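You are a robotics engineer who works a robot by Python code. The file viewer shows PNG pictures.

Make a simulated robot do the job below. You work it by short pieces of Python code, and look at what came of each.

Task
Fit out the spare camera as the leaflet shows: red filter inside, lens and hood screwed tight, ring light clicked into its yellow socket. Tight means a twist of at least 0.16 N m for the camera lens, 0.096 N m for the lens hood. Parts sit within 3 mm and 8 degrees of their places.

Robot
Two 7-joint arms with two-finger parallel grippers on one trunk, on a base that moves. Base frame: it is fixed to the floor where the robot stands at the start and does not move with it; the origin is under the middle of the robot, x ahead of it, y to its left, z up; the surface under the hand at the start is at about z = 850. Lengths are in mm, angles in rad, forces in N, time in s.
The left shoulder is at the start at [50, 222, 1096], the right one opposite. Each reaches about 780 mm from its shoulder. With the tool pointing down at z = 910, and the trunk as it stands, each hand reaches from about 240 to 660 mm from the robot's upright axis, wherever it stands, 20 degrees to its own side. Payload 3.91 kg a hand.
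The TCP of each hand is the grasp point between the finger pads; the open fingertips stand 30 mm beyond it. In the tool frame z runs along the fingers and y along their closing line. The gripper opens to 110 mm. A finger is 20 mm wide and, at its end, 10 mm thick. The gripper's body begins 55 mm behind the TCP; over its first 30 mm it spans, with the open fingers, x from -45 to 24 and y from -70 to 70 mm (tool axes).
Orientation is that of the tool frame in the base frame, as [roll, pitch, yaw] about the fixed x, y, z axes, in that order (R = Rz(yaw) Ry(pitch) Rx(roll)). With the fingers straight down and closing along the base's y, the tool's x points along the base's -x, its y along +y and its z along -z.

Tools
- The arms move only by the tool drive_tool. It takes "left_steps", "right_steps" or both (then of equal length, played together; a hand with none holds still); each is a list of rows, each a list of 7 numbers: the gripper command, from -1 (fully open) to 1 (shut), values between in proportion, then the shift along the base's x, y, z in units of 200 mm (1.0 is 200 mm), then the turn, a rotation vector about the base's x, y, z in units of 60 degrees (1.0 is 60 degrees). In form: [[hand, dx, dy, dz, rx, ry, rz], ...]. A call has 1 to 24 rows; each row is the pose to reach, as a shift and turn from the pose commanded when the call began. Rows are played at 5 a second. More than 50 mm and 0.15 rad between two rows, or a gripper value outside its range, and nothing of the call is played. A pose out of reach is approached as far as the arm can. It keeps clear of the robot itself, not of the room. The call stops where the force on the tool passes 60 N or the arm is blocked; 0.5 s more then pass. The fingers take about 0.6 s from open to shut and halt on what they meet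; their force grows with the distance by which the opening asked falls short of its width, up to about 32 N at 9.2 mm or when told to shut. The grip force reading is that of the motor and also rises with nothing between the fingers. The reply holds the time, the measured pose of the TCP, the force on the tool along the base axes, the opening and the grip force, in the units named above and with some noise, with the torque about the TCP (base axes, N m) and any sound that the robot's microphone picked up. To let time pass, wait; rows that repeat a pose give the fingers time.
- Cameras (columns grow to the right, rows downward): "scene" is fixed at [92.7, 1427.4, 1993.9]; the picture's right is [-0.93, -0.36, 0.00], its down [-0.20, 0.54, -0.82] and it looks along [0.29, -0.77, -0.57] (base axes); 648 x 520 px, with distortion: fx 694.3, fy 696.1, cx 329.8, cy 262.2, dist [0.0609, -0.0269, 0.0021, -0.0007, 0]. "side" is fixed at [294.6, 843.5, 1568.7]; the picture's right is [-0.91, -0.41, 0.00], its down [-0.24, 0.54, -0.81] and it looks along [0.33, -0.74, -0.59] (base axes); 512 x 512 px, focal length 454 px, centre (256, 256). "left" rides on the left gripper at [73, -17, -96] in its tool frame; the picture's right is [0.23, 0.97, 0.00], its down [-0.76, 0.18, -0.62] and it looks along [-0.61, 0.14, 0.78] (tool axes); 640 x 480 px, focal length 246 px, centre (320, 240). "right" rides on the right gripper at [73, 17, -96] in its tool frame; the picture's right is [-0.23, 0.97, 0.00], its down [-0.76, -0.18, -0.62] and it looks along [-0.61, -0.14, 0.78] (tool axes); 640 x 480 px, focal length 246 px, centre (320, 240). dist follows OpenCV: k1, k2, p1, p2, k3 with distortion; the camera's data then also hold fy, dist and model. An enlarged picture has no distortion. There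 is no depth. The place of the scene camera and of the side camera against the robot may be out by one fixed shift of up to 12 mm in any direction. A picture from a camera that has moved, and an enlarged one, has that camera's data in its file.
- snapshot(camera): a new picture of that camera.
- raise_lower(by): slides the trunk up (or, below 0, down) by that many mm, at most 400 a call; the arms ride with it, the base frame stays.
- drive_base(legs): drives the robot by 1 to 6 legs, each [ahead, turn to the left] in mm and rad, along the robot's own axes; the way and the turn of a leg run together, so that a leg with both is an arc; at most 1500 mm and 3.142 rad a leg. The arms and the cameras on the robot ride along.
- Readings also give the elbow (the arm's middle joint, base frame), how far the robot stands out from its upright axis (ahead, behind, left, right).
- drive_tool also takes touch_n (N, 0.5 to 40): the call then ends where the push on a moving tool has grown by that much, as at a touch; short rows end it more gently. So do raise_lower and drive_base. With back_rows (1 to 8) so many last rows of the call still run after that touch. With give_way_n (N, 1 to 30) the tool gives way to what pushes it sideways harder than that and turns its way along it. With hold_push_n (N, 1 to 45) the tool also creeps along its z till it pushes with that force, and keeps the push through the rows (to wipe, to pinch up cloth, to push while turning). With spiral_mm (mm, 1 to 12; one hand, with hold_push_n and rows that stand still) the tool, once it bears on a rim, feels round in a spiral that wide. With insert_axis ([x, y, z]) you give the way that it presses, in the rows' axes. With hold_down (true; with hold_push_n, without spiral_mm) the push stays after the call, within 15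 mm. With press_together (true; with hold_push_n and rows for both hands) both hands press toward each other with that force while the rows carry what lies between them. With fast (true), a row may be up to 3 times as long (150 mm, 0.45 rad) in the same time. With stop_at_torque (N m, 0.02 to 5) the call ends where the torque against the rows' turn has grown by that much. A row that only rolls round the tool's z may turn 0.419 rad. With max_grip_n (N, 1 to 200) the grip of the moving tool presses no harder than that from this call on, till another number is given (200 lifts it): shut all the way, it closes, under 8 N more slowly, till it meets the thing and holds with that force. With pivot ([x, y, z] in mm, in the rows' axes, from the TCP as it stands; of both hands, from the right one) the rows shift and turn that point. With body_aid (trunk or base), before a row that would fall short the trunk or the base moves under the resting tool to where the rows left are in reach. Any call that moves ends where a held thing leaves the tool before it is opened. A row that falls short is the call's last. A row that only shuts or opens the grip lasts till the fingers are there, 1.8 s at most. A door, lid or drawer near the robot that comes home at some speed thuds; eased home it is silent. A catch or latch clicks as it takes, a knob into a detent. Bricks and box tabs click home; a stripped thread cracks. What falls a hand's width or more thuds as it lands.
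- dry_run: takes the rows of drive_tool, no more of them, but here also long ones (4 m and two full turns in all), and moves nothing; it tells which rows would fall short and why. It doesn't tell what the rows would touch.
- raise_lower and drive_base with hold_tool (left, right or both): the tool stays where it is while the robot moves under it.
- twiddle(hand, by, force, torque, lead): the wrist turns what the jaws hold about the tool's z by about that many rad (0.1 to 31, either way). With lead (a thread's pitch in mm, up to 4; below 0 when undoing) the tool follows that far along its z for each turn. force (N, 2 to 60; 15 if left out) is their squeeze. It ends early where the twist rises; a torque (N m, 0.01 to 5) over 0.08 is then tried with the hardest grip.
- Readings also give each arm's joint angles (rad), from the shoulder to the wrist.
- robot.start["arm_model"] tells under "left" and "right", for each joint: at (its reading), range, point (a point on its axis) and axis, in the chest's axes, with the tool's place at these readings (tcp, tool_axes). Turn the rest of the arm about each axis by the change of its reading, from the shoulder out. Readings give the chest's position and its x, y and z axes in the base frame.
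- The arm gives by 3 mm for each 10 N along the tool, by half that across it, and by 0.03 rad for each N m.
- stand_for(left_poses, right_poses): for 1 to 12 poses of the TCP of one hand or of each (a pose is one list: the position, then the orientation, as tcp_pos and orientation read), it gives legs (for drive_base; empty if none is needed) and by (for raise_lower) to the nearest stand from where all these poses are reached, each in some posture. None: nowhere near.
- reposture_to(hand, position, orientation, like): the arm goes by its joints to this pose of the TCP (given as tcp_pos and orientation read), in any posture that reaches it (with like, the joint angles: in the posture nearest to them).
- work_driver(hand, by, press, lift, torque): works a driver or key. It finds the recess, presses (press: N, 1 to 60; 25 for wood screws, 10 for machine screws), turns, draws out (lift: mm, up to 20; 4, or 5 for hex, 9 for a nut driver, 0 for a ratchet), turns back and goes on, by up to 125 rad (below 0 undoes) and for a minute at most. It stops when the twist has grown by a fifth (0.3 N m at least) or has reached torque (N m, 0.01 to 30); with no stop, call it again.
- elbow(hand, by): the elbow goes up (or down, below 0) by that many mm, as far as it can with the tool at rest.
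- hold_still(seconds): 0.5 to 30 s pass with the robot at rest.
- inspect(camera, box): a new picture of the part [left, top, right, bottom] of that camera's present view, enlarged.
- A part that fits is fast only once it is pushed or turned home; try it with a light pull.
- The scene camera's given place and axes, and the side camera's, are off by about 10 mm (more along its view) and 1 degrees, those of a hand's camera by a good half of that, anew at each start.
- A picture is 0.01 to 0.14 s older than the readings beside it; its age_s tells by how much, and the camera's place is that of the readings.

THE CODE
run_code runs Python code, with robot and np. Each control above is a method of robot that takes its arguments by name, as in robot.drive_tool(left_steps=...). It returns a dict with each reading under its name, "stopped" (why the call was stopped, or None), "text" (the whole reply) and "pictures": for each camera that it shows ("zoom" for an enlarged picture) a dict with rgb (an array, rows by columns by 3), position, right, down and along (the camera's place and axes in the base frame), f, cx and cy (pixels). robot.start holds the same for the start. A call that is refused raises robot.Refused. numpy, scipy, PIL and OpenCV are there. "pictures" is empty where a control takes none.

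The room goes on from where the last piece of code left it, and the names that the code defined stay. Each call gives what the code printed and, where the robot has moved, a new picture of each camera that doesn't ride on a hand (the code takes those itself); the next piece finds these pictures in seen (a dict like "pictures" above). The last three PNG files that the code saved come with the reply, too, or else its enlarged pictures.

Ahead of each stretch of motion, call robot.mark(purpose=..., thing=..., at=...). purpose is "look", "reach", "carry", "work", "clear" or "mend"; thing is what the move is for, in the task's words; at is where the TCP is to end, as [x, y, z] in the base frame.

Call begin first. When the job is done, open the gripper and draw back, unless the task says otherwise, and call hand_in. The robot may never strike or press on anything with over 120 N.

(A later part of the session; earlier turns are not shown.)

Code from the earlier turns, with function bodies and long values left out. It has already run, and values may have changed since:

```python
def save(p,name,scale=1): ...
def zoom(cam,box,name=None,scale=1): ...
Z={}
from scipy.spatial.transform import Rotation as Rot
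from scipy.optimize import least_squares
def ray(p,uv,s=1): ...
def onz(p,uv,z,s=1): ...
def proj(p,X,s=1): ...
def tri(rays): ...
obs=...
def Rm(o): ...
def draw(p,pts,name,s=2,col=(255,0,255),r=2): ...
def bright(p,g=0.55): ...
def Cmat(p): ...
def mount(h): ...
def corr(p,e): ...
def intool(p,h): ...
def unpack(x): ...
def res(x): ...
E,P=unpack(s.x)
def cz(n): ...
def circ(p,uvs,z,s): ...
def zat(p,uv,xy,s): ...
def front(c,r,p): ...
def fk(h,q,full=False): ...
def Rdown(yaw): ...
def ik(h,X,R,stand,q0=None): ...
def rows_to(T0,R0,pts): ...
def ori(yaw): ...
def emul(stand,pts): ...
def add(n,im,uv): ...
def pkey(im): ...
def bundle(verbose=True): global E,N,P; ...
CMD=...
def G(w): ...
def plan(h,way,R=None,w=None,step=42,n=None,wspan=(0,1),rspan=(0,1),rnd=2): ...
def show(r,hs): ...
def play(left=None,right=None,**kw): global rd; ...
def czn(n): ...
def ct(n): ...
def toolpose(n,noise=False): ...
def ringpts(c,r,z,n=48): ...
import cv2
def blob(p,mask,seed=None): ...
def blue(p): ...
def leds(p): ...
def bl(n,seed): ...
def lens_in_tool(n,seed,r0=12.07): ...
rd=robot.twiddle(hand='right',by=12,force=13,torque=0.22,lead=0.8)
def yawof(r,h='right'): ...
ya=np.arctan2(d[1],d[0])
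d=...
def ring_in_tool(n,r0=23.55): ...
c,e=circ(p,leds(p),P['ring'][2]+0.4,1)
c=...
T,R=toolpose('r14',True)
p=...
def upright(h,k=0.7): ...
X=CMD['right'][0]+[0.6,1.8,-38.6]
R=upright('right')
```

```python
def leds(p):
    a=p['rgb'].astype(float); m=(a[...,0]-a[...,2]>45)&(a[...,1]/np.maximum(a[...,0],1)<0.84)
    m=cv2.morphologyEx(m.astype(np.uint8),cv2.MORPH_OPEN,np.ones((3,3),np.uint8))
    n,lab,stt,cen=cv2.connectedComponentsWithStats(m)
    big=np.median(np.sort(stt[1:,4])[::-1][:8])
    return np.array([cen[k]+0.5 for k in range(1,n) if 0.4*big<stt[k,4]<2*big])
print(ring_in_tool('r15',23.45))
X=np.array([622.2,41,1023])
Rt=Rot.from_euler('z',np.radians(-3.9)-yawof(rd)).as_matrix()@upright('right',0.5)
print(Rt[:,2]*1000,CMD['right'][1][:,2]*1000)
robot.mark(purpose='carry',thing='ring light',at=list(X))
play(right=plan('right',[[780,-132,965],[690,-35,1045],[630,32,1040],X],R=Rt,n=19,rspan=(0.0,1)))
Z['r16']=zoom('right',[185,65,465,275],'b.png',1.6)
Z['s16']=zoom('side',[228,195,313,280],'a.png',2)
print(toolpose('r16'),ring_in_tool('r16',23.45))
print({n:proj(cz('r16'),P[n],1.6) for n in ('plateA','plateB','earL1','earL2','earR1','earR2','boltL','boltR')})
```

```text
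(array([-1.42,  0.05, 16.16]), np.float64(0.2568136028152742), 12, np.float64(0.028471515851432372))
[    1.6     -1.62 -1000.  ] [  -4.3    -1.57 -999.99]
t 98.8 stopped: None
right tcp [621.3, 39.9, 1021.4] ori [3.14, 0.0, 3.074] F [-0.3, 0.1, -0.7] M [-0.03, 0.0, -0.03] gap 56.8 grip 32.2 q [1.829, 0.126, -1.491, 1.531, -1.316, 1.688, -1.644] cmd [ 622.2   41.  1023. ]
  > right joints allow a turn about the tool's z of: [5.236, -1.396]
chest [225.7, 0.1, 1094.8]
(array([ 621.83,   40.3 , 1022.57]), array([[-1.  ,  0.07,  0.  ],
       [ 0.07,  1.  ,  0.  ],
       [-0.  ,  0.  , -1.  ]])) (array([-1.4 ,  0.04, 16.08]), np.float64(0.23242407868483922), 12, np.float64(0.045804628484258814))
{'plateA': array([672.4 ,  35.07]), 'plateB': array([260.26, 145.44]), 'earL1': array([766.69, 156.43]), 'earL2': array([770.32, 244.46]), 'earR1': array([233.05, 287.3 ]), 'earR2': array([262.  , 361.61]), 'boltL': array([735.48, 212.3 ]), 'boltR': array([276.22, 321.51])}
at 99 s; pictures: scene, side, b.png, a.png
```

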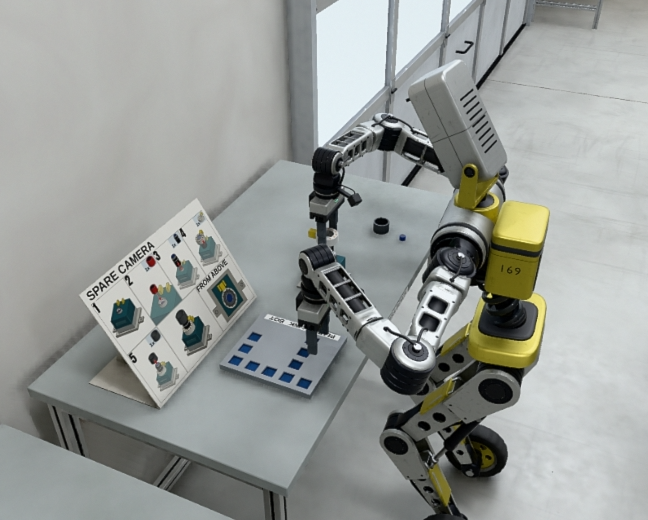

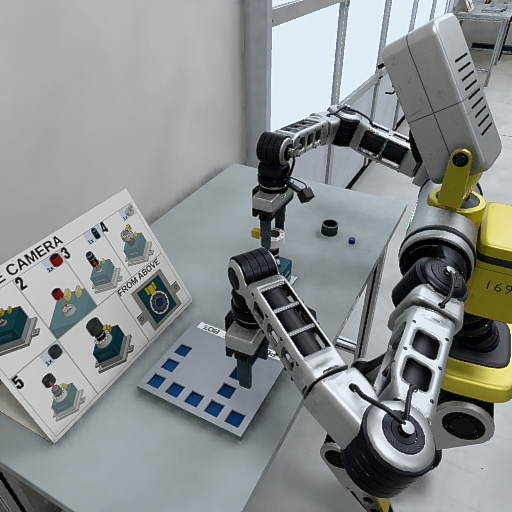

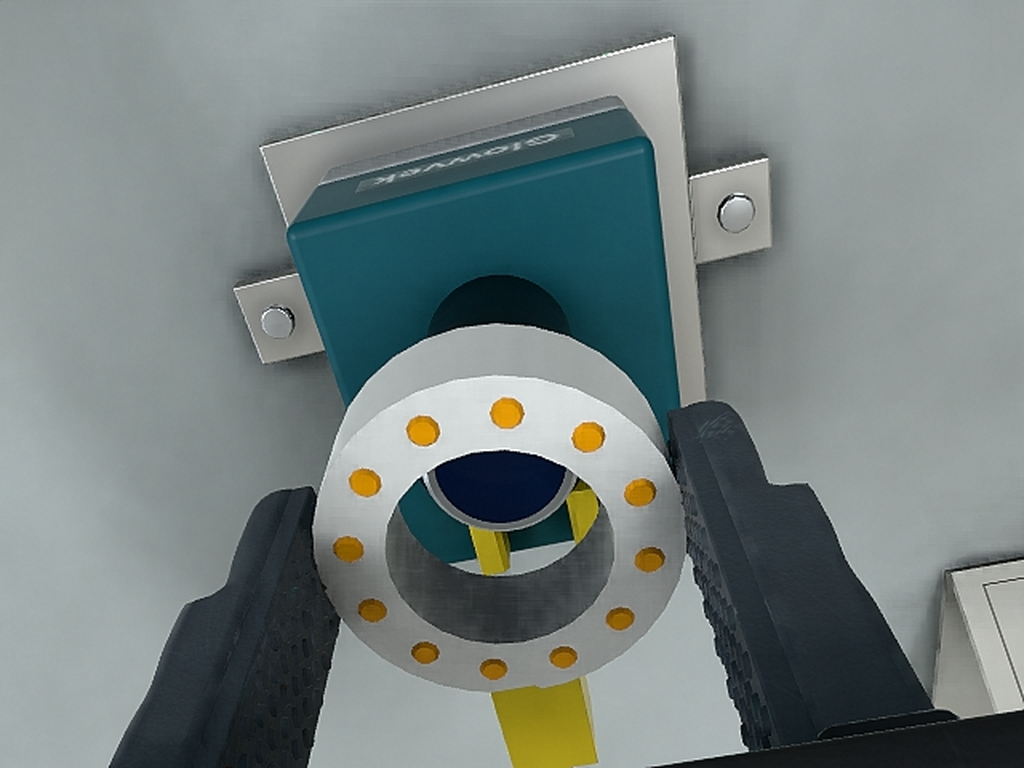

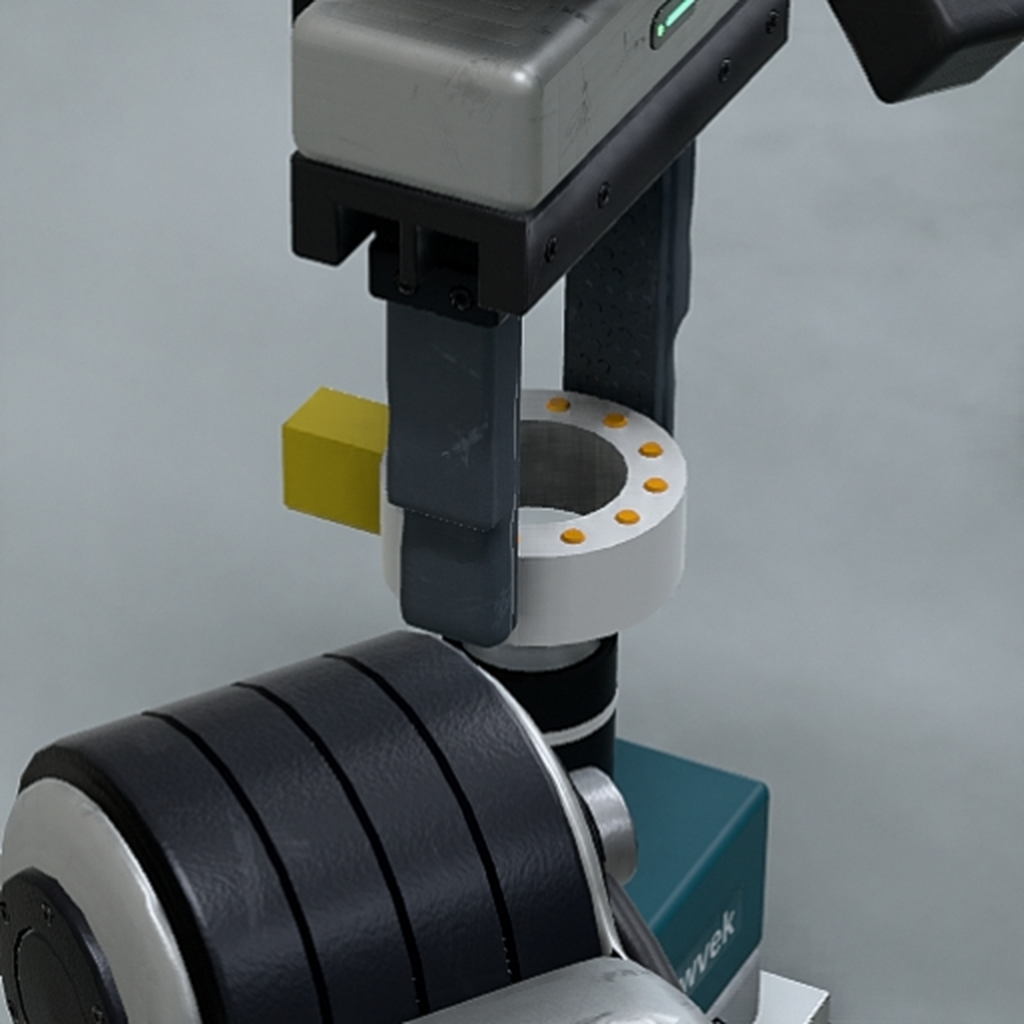

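```python
for n,uv in dict(plateA=(673.5,36.5),plateB=(260.5,147),earL1=(768,158),earL2=(771,247),earR1=(233.5,289),earR2=(263,363.5),boltL=(736.5,213.5),boltR=(277,323)).items(): add(n,'r16',uv)
def locate(im):
    o=[(n,uv) for n in obs for i,uv in obs[n] if pkey(i)==pkey(im) and i==im and n in P]
    f=lambda x:np.r_[np.concatenate([(proj(corr(corr(Z[im],x),E[im[0]]),P[n],1.6)-uv)/1.2 for n,uv in o]),x[:3]/0.9,x[3:]/0.002]
    s=least_squares(f,np.zeros(6),x_scale=[1,1,1,.002,.002,.002]); N[pkey(im)]=s.x; print('resid',np.abs(s.fun).max())
    return toolpose(im,True)
T,R=locate('r16'); c=ring_in_tool('r16',23.45)[0]
print('tool',T,R[:,2]*1000,'yaw',np.degrees(np.arctan2(-R[1,0],-R[0,0])),'ring bottom',T+R@(c+[0,0,20.4]),P['sens'])
for n,sd in (('r12',(514,620)),('r13',(534,620))):
    print(n,circ(czn(n),bl(n,sd),975.5 if n=='r13' else 976.5,1))
print('r16 lens',circ(czn('r16'),[(435,475),(455,506),(500,523),(545,506),(565,474)],975.5,1.6),circ(czn('r16'),[(428,333),(450,294),(499,275),(548,293),(571,333)],919.3,1.6))
print('plug',[T+R@onz(ct('r15'),uv,16.5,1.6) for uv in ((515,649),(611,633))])
print('sock',(P['sockL2']+P['sockR2'])/2)
print(circ(cz('s13'),[(468,538),(594,538),(531,503),(531,574)],975.5,2),circ(cz('s16'),[(615.5,420.5),(651,450),(656,485.5),(627,517),(572.5,536.5)],(T+R@c)[2],2))
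```

```text
resid 0.7630178320497313
tool [ 621.55   40.2  1022.1 ] [   -0.16     2.32 -1000.  ] yaw -3.8276068709780877 ring bottom [622.94  40.23 985.62] [623.11  40.23 924.28]
r12 (array([622.83,  40.75,  12.1 ]), np.float64(0.22614595927441705))
r13 (array([623.41,  40.14,  12.11]), np.float64(0.31219210340316117))
r16 lens (array([623.44,  40.2 ,  12.07]), np.float64(0.10789917841094798)) (array([623.19,  40.34,  16.83]), np.float64(0.018962538481051894))
plug [array([ 672.06,   28.52, 1005.57]), array([ 672.88,   44.4 , 1005.6 ])]
sock [674.86  36.57 932.24]
(array([623.17,  39.43,  12.05]), np.float64(0.05849191096891104)) (array([622.49,  40.79,  23.42]), np.float64(0.05975655246831124))
at 99 s; pictures: none, as the robot has not moved
```

```python
X0=CMD['right'][0]+[0.4,0,0]; R=CMD['right'][1]
robot.mark(purpose='carry',thing='ring light',at=list(X0+[0,0,-66]))
play(right=[(1.0,X0+[0,0,-dz],R) for dz in (10,20,35,50,56,60,63,65.5,68)],touch_n=5)
Z['r17']=zoom('right',[165,65,485,305],'b.png',1.6)
print(toolpose('r17'),ring_in_tool('r17',23.45))
```

```text
t 102.0 stopped: None
right tcp [621.5, 40.4, 956.6] ori [3.138, -0.001, 3.07] F [-0.9, -0.3, 2.8] M [-0.01, -0.01, -0.02] gap 56.8 grip 32.0 q [1.719, 0.136, -1.573, 1.592, -1.421, 1.583, -1.618] cmd [622.6  41.  955. ]
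  > right joints allow a turn about the tool's z of: [4.712, -1.396]
chest [225.5, 0.1, 1094.9]
(array([621.38,  40.78, 957.51]), array([[-1.  ,  0.07, -0.  ],
       [ 0.07,  1.  ,  0.  ],
       [ 0.  ,  0.  , -1.  ]])) (array([-1.06,  0.16, 15.29]), np.float64(0.2527218918839519), 7, np.float64(0.10323840066344658))
at 102 s; pictures: scene, side, b.png
```

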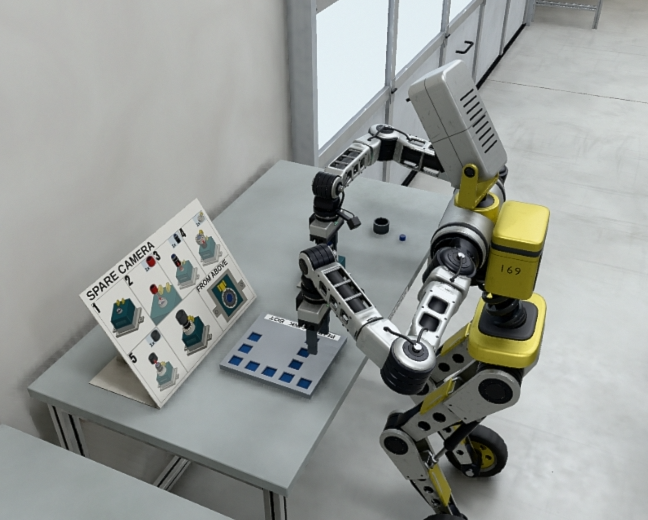

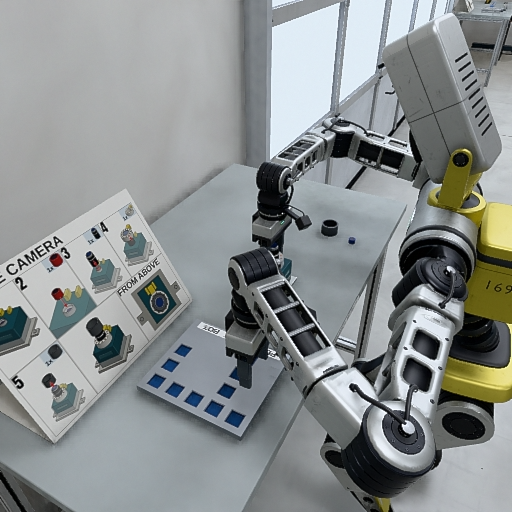

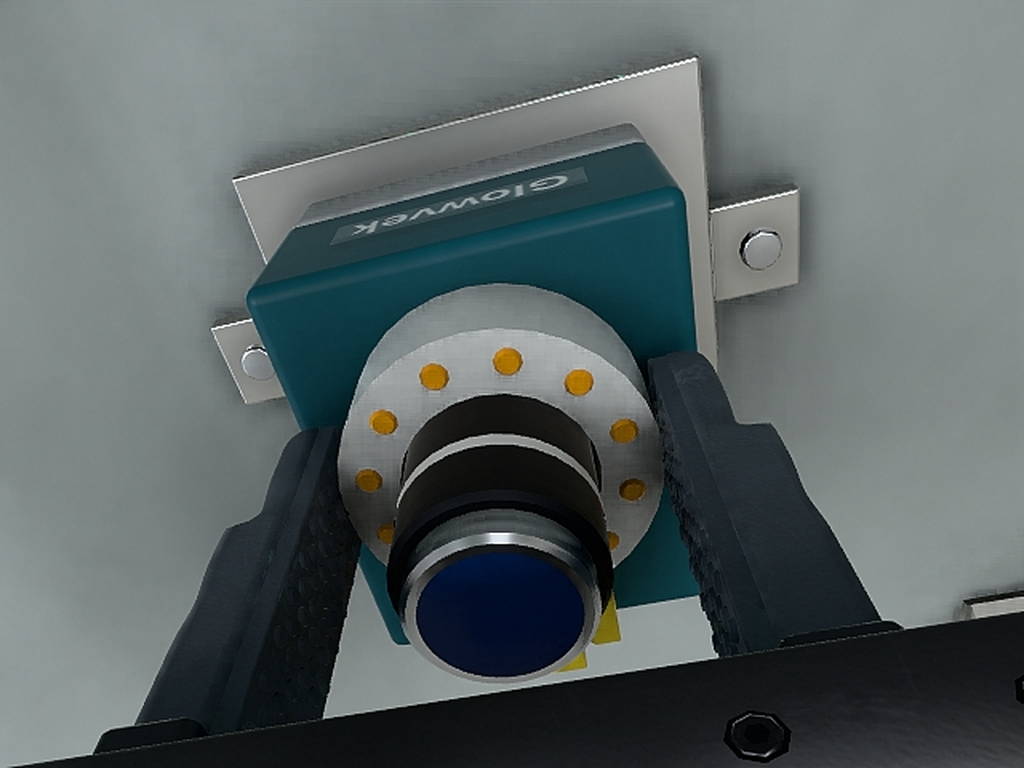

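```python
X0=CMD['right'][0].copy(); R=CMD['right'][1]
robot.mark(purpose='work',thing='ring light',at=[621.6,40.4,955])
play(right=[(1.0,X0+[0,0,-dz],R) for dz in (1.5,3,4.5,6)],touch_n=22)
Z['r18']=zoom('right',[165,65,485,305],'b.png',1.6)
print(toolpose('r18'),ring_in_tool('r18',23.45))
print([k for k in rd if k not in robot.start])
```

```text
t 103.2 stopped: None
right tcp [621.3, 40.6, 956.4] ori [3.141, 0.0, 3.072] F [-1.9, -4.4, 15.7] M [-0.15, 0.05, -0.01] gap 56.8 grip 31.9 q [1.717, 0.134, -1.574, 1.59, -1.424, 1.583, -1.616] cmd [622.6  41.  949. ]
  > right joints allow a turn about the tool's z of: [4.712, -1.396]
  > heard: snap
chest [225.3, -0.0, 1094.0]
(array([621.65,  40.97, 954.56]), array([[-1.  ,  0.07,  0.  ],
       [ 0.07,  1.  ,  0.  ],
       [-0.  ,  0.  , -1.  ]])) (array([-0.9 ,  0.16, 14.92]), np.float64(0.3866382242917923), 8, np.float64(0.12647520865908035))
["right joints allow a turn about the tool's z of", 'heard']
at 103 s; pictures: scene, side, b.png
```

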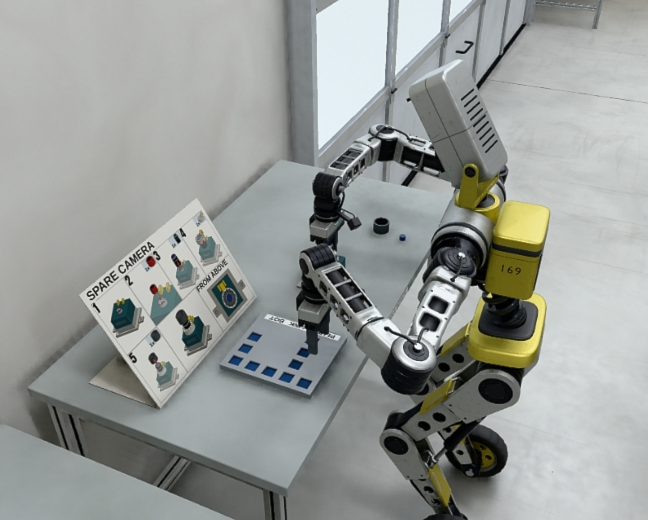

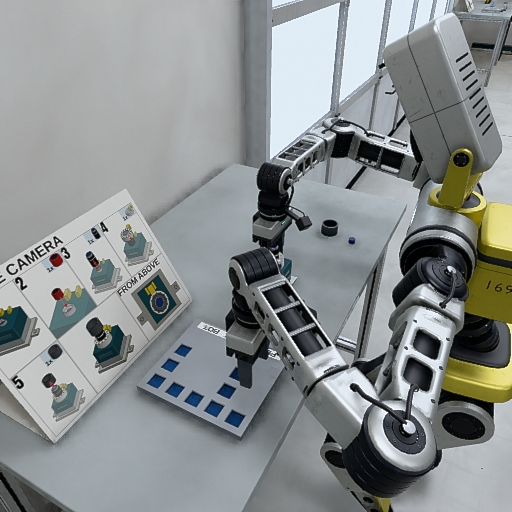

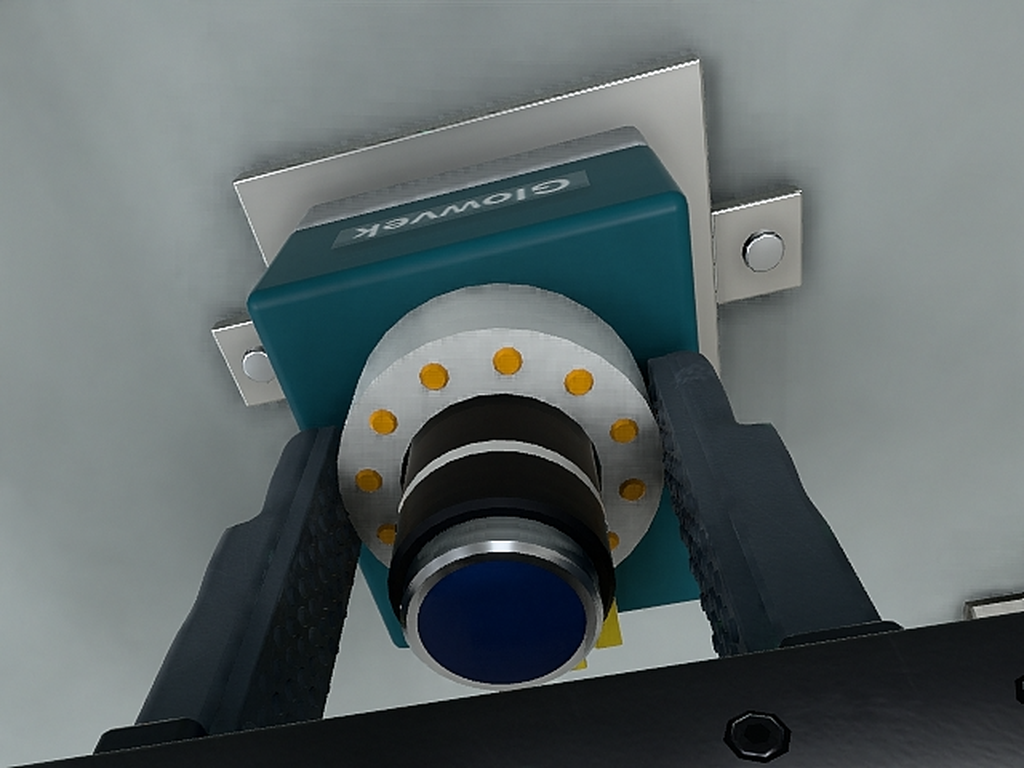

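```python
X0=CMD['right'][0].copy(); R=CMD['right'][1]
robot.mark(purpose='work',thing='ring light',at=[621.6,40.4,956])
play(right=[(1.0,X0+[0,0,dz],R) for dz in (3.5,6,7.2)])
Z['r19']=zoom('right',[165,65,485,305],'b.png',1.6)
print(toolpose('r19'))
for n in ('r17','r18','r19'): print(lens_in_tool(n,(500,620)))
```

```text
t 103.8 stopped: None
right tcp [621.3, 40.6, 956.4] ori [3.141, 0.0, 3.072] F [-2.6, -1.2, 0.0] M [-0.05, -0.12, 0.01] gap 56.8 grip 31.8 q [1.719, 0.136, -1.574, 1.593, -1.422, 1.585, -1.614] cmd [622.6  41.  956.2]
  > right joints allow a turn about the tool's z of: [4.712, -1.396]
chest [225.2, -0.5, 1094.2]
(array([621.75,  41.  , 954.58]), array([[-1.  ,  0.07,  0.  ],
       [ 0.07,  1.  ,  0.  ],
       [-0.  ,  0.  , -1.  ]]))
[ -1.61  -0.18 -18.4 ]
[ -2.52  -0.15 -19.03]
[ -2.46  -0.14 -19.02]
at 104 s; pictures: scene, side, b.png
```

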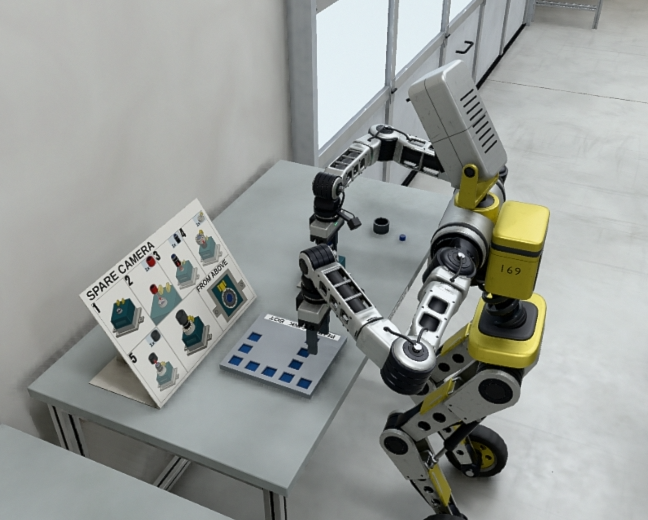

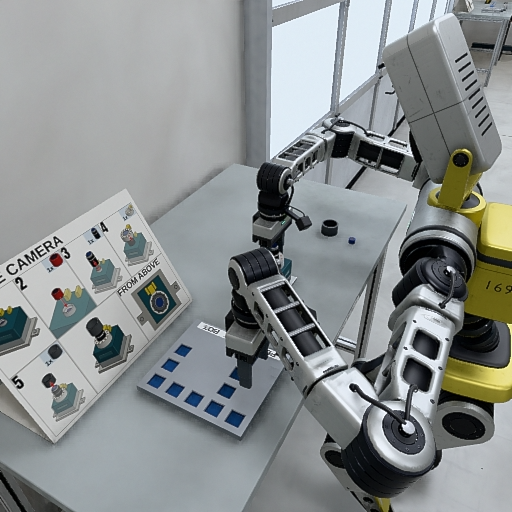

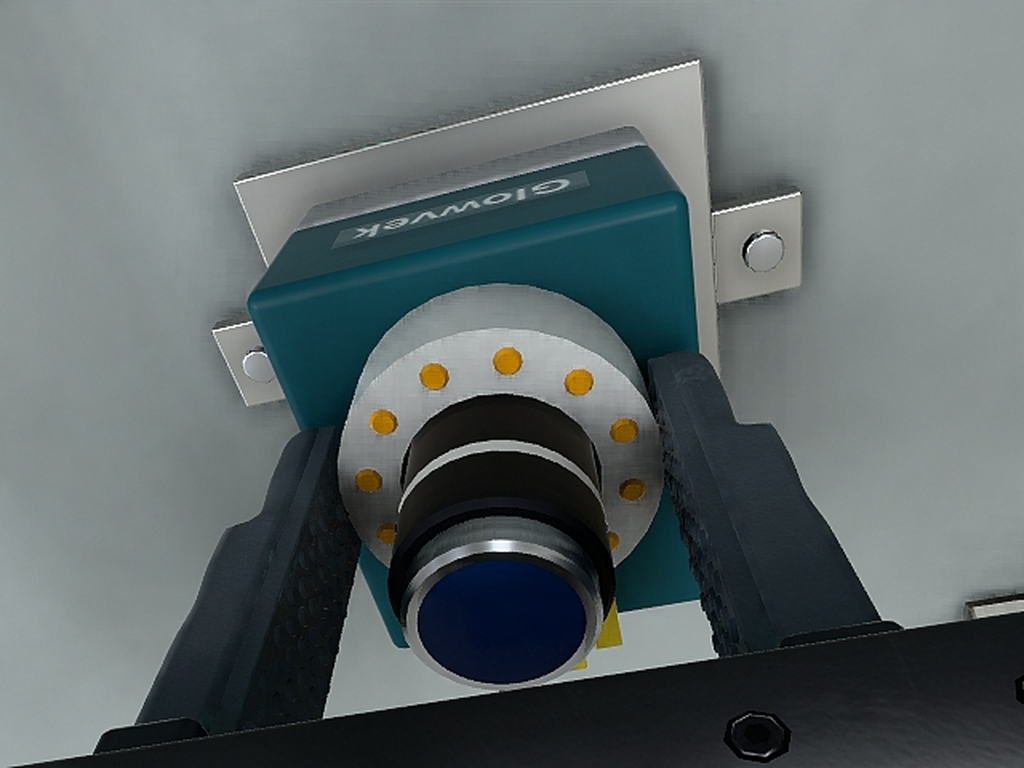

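```python
X0=CMD['right'][0].copy(); R=CMD['right'][1]
play(right=[(1.0,X0+[0,0,dz],R) for dz in (1,1.5)])
Z['r20']=zoom('right',[165,65,485,305],'b.png',1.6)
print(toolpose('r20')[0],lens_in_tool('r20',(500,620)))
```

```text
t 104.4 stopped: None
right tcp [621.3, 40.6, 956.4] ori [3.141, -0.002, 3.072] F [-3.0, 0.1, -3.7] M [-0.05, -0.13, -0.05] gap 56.8 grip 32.2 q [1.719, 0.136, -1.574, 1.595, -1.422, 1.585, -1.614] cmd [622.6  41.  957.7]
  > right joints allow a turn about the tool's z of: [5.236, -1.396]
chest [225.4, -0.4, 1094.3]
[621.71  40.91 954.55] [ -2.31  -0.11 -19.17]
at 104 s; pictures: scene, side, b.png
```

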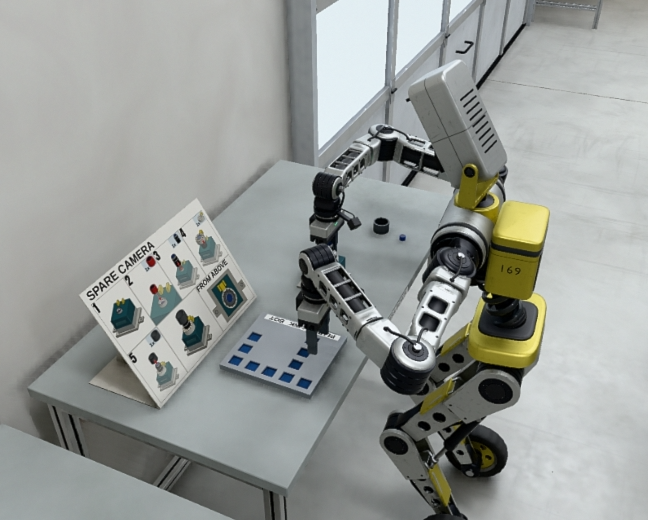

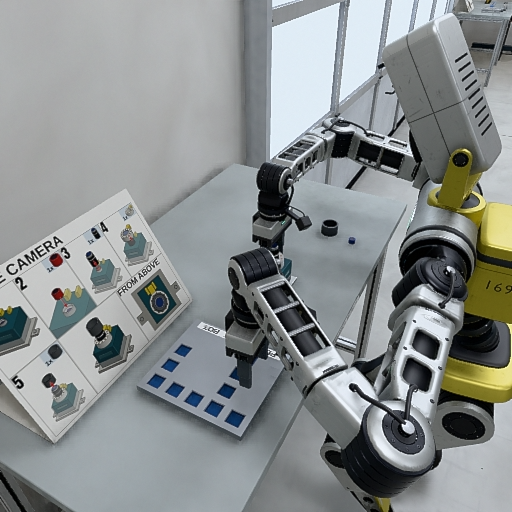

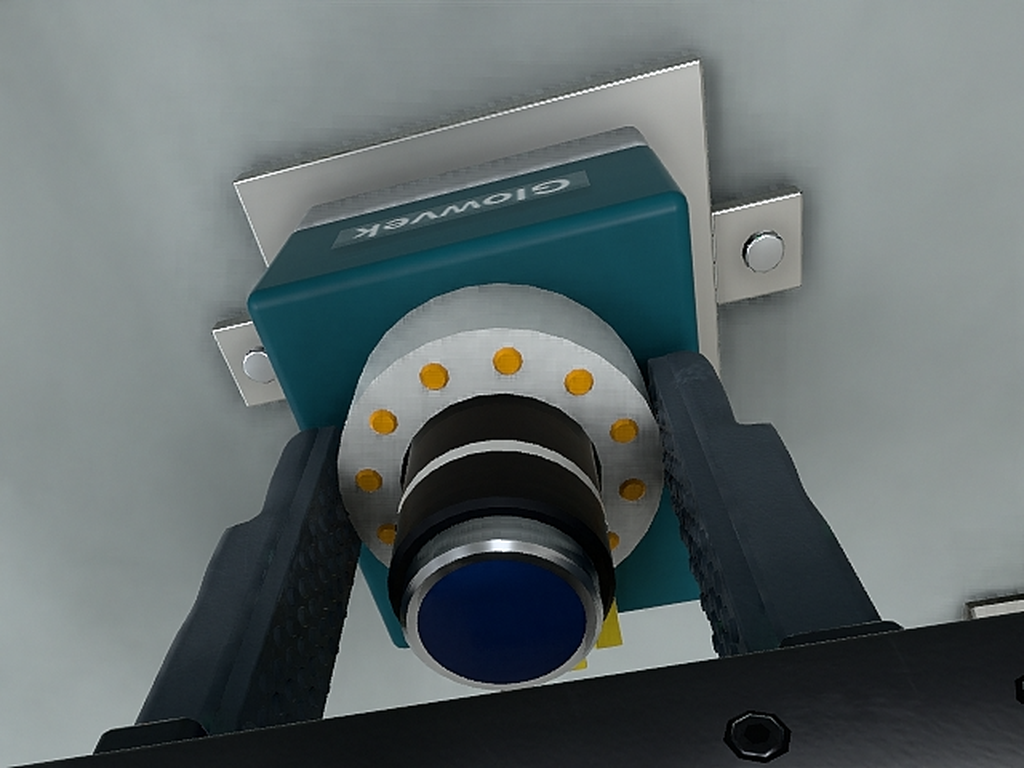

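```python
X0=CMD['right'][0].copy(); R=CMD['right'][1]
X=np.r_[P['hood'][:2]+[0.8,0.7],930]; print(X)
robot.mark(purpose='clear',thing='ring light',at=list(X0))
play(right=[(G(76),X0,R)])
robot.mark(purpose='reach',thing='lens hood',at=list(X))
pl=plan('right',[X0+[0,0,95],[575,-200,1010],X],w=72,n=12)
print(np.array([p[1] for p in pl]))
play(right=pl)
Z['r21']=zoom('right',[215,110,435,275],'b.png',1.6)
Z['s21']=zoom('side',[285,175,370,260],'a.png',2)
p=robot.snapshot(camera='right')['pictures']['right']; save(p,'c.png',1.6)
print(toolpose('r21'))
```

```text
[ 564.88 -255.61  930.  ]
t 105.4 stopped: None
right tcp [621.3, 40.5, 956.6] ori [3.141, 0.0, 3.072] F [0.0, 0.4, 0.7] M [-0.01, -0.01, -0.02] gap 75.9 grip 0.1 q [1.719, 0.138, -1.574, 1.595, -1.424, 1.583, -1.614] cmd [622.6  41.  957.7]
  > left_mean force: [0.38, -0.17, -0.16]
  > right_mean force: [-0.34, -0.13, -0.28]
  > right joints allow a turn about the tool's z of: [4.712, -1.396]
chest [225.4, -0.3, 1094.4]
[[ 622.6    41.    985.63]
 [ 622.07   38.31 1016.8 ]
 [ 618.52   20.37 1042.43]
 [ 611.47  -15.33 1042.72]
 [ 604.22  -52.07 1036.21]
 [ 596.83  -89.49 1029.58]
 [ 589.43 -126.92 1022.95]
 [ 582.28 -163.26 1014.77]
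 [ 575.85 -196.29 1001.11]
 [ 571.22 -220.9   977.75]
 [ 567.77 -239.75  952.81]
 [ 564.88 -255.61  930.  ]]
t 108.3 stopped: None
right tcp [564.8, -255.3, 928.8] ori [3.136, -0.001, 3.074] F [0.4, 0.4, 0.0] M [0.0, 0.0, 0.01] gap 72.8 grip 0.0 q [1.58, 1.203, -1.487, 2.234, -1.506, 1.639, -2.04] cmd [ 564.88 -255.61  930.  ]
  > right joints allow a turn about the tool's z of: [5.061, -0.873]
chest [225.5, -0.2, 1094.3]
(array([ 565.99, -254.55,  929.67]), array([[-1.  ,  0.07, -0.  ],
       [ 0.07,  1.  ,  0.  ],
       [ 0.  ,  0.  , -1.  ]]))
at 108 s; pictures: scene, side, b.png, a.png, c.png
```

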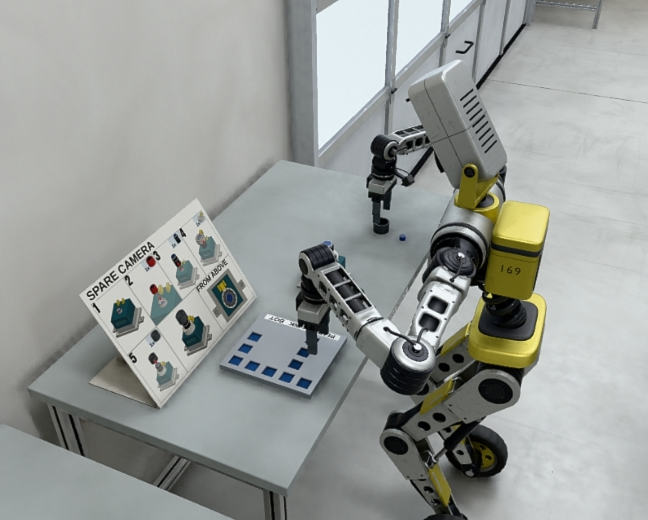

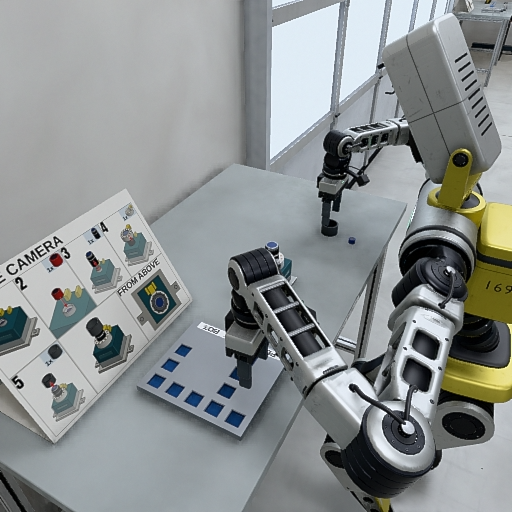

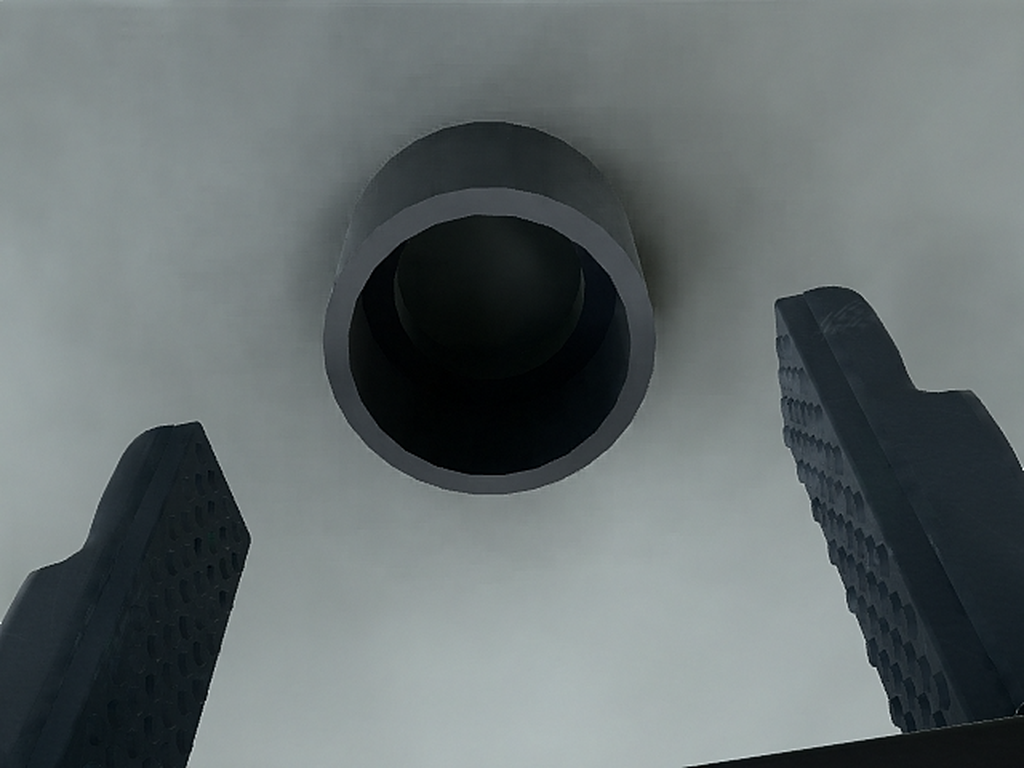

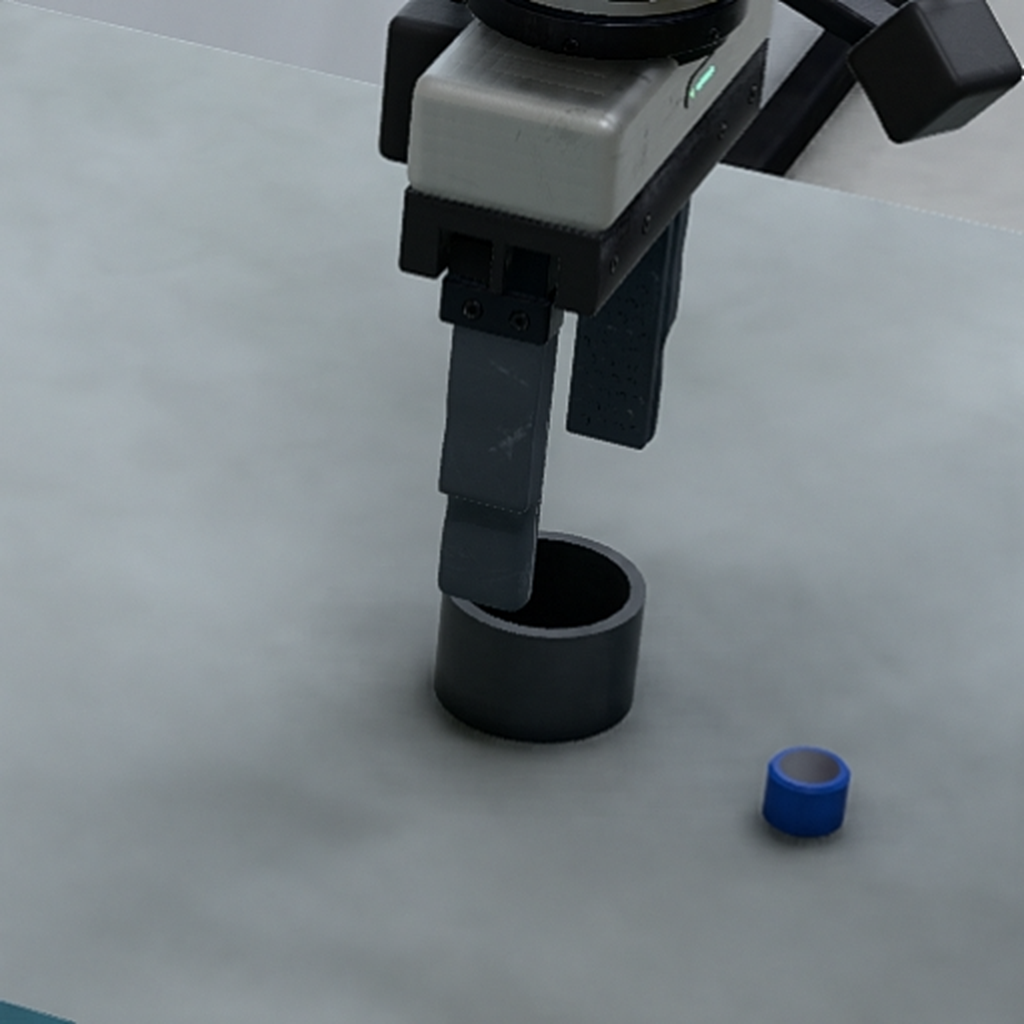

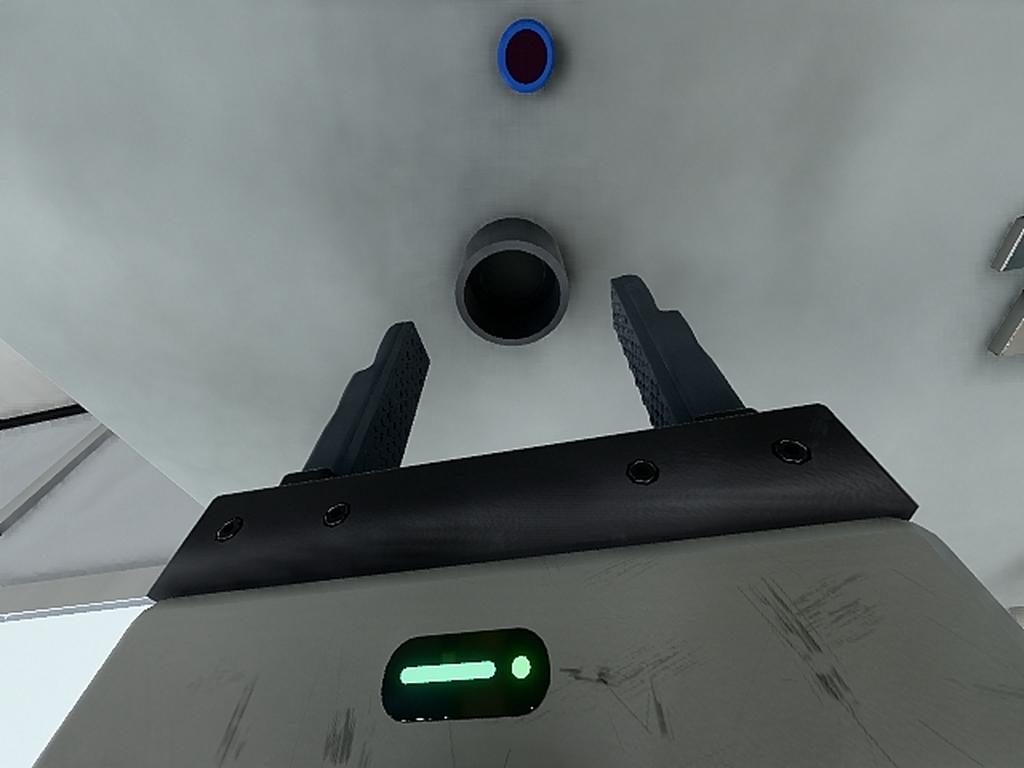

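```python
T,R=toolpose('r21'); print(P['hood'])
o=[(323.5,340),(655.5,340),(490,187.5),(489,494.5)]; i=[(349,345),(630,345),(490,214.5),(489,475)]
for z in (877,878,879):
    c,e=circ(cz('r21'),o,z,1.6); print(z,c,circ(cz('r21'),i,z,1.6)[0],c[:2]-T[:2],z-T[2])
print(circ(cz('s_parts2'),[(481,104),(672,111),(576,58),(576,158)],P['hood'][2],2))
print(proj(cz('s21'),[T+R@np.array(x) for x in ([-10,-37,30],[10,-37,30])],2),'seen (566,431),(643,450)')
```

```text
[ 564.08 -256.31  878.67]
877 [ 566.13 -255.02   24.3 ] [ 566.12 -255.02   20.62] [ 0.14 -0.48] -52.673496716752766
878 [ 565.66 -254.88   24.14] [ 565.65 -254.88   20.49] [-0.32 -0.33] -51.673496716752766
879 [ 565.2  -254.74   23.98] [ 565.19 -254.74   20.36] [-0.79 -0.19] -50.673496716752766
(array([ 564.33, -256.4 ,   23.95]), np.float64(0.0014670852839593351))
[[558.52 430.65]
 [637.14 450.06]] seen (566,431),(643,450)
at 108 s; pictures: none, as the robot has not moved
```

```python
X=CMD['right'][0]+[-0.8,-0.2,-41.7]; R=upright('right',0.5)
robot.mark(purpose='reach',thing='lens hood',at=list(X))
play(right=plan('right',[X],R=R,w=60,n=3)+[(1.0,X,R)],max_grip_n=20)
Z['r22']=zoom('right',[215,125,435,290],'b.png',1.6)
print(toolpose('r22'))
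```

```text
t 109.9 stopped: None
right tcp [563.0, -255.7, 887.2] ori [3.138, -0.005, 3.074] F [0.3, 0.2, -0.1] M [0.02, 0.03, 0.04] gap 47.1 grip 15.6 q [1.52, 1.204, -1.585, 2.234, -1.616, 1.534, -2.044] cmd [ 564.08 -255.81  888.3 ]
  > right joints allow a turn about the tool's z of: [5.061, -0.873]
chest [225.4, -0.4, 1094.6]
(array([ 564.3 , -256.06,  886.61]), array([[-1.  ,  0.07, -0.  ],
       [ 0.07,  1.  ,  0.  ],
       [ 0.  ,  0.  , -1.  ]]))
at 110 s; pictures: scene, side, b.png
```

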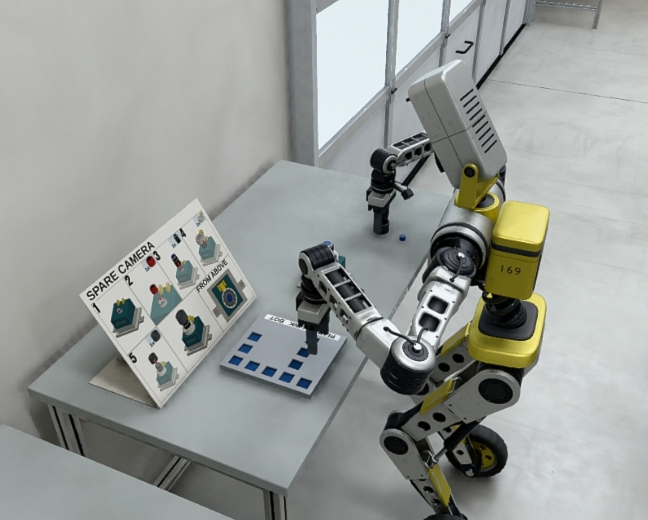

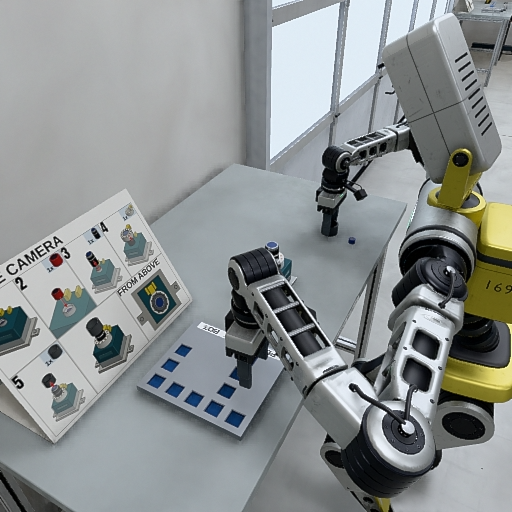

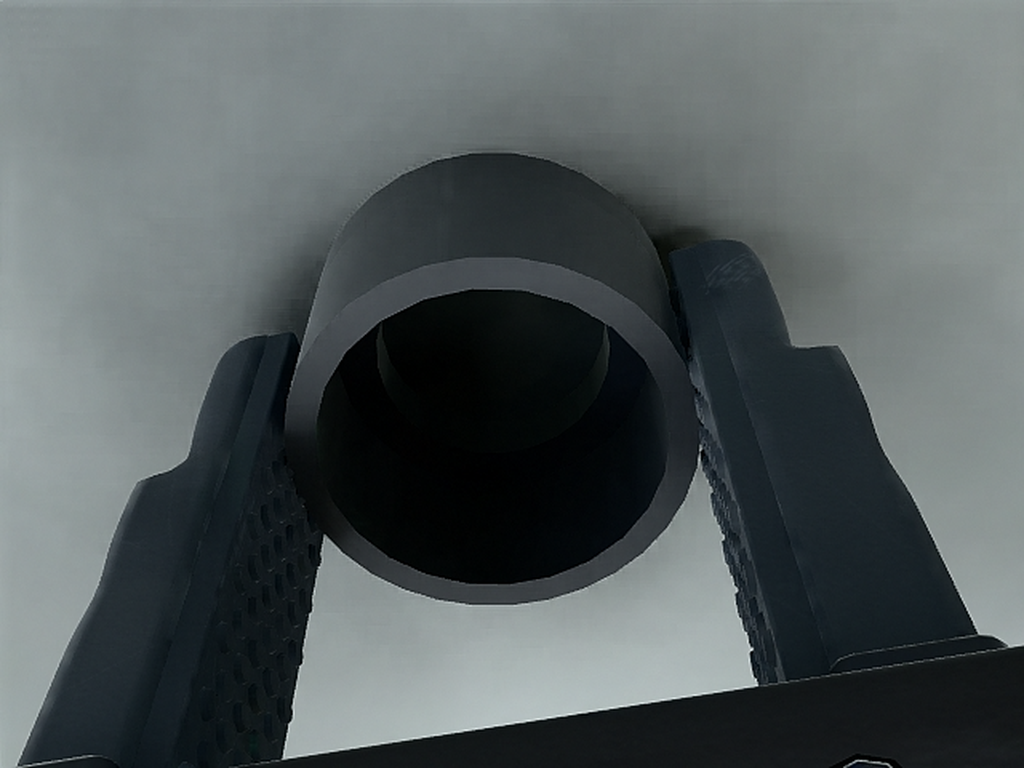

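```python
o=[(285,430),(700,430),(495,257),(491,605)]
for z in (7.5,8.5,9.5): print(z,circ(ct('r22'),o,z,1.6))
X=np.array([623.8,41,1024])
Rt=Rot.from_euler('z',np.radians(52)).as_matrix()@CMD['right'][1]
z=Rt[:,2]; Rt=Rot.from_rotvec(np.cross(z,[0.0,-0.002,-1])).as_matrix()@Rt
robot.mark(purpose='carry',thing='lens hood',at=list(X))
pl=plan('right',[[568,-245,960],[600,-70,1048],[622,32,1044],X],R=Rt,rspan=(0.15,1),n=12)
play(right=pl)
Z['r23']=zoom('right',[185,65,465,275],'b.png',1.6)
Z['s23']=zoom('side',[228,195,313,280],'a.png',2)
print(toolpose('r23'))
print({n:proj(cz('r23'),P[n],1.6) for n in ('plateA','plateB','plateD','earL1','earL2','earR1','earR2','boltL','boltR')})
```

```text
7.5 (array([ 0.93,  0.09, 23.83]), np.float64(0.06672707396456445))
8.5 (array([ 0.26, -0.07, 24.05]), np.float64(0.0673363026816034))
9.5 (array([-0.4 , -0.22, 24.27]), np.float64(0.06794553689845273))
t 112.8 stopped: None
right tcp [624.0, 39.4, 1022.3] ori [-3.14, -0.004, -2.303] F [0.5, 0.1, -0.5] M [-0.03, -0.01, -0.01] gap 47.0 grip 18.6 q [1.81, 0.117, -1.473, 1.513, -1.337, 1.71, -2.559] cmd [ 623.8   41.  1024. ]
  > right joints allow a turn about the tool's z of: [6.109, -0.349]
chest [224.3, 0.1, 1096.6]
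(array([ 624.74,   39.5 , 1022.75]), array([[-0.67, -0.74, -0.  ],
       [-0.74,  0.67, -0.  ],
       [ 0.  ,  0.  , -1.  ]]))
{'plateA': array([749.75, 260.92]), 'plateB': array([445.23, -40.8 ]), 'plateD': array([223.1 , 317.58]), 'earL1': array([715.24, 391.46]), 'earL2': array([662.98, 443.95]), 'earR1': array([294.15,  18.11]), 'earR2': array([247.7 , 100.08]), 'boltL': array([668.99, 403.71]), 'boltR': array([300.68,  89.28])}
at 113 s; pictures: scene, side, b.png, a.png
```

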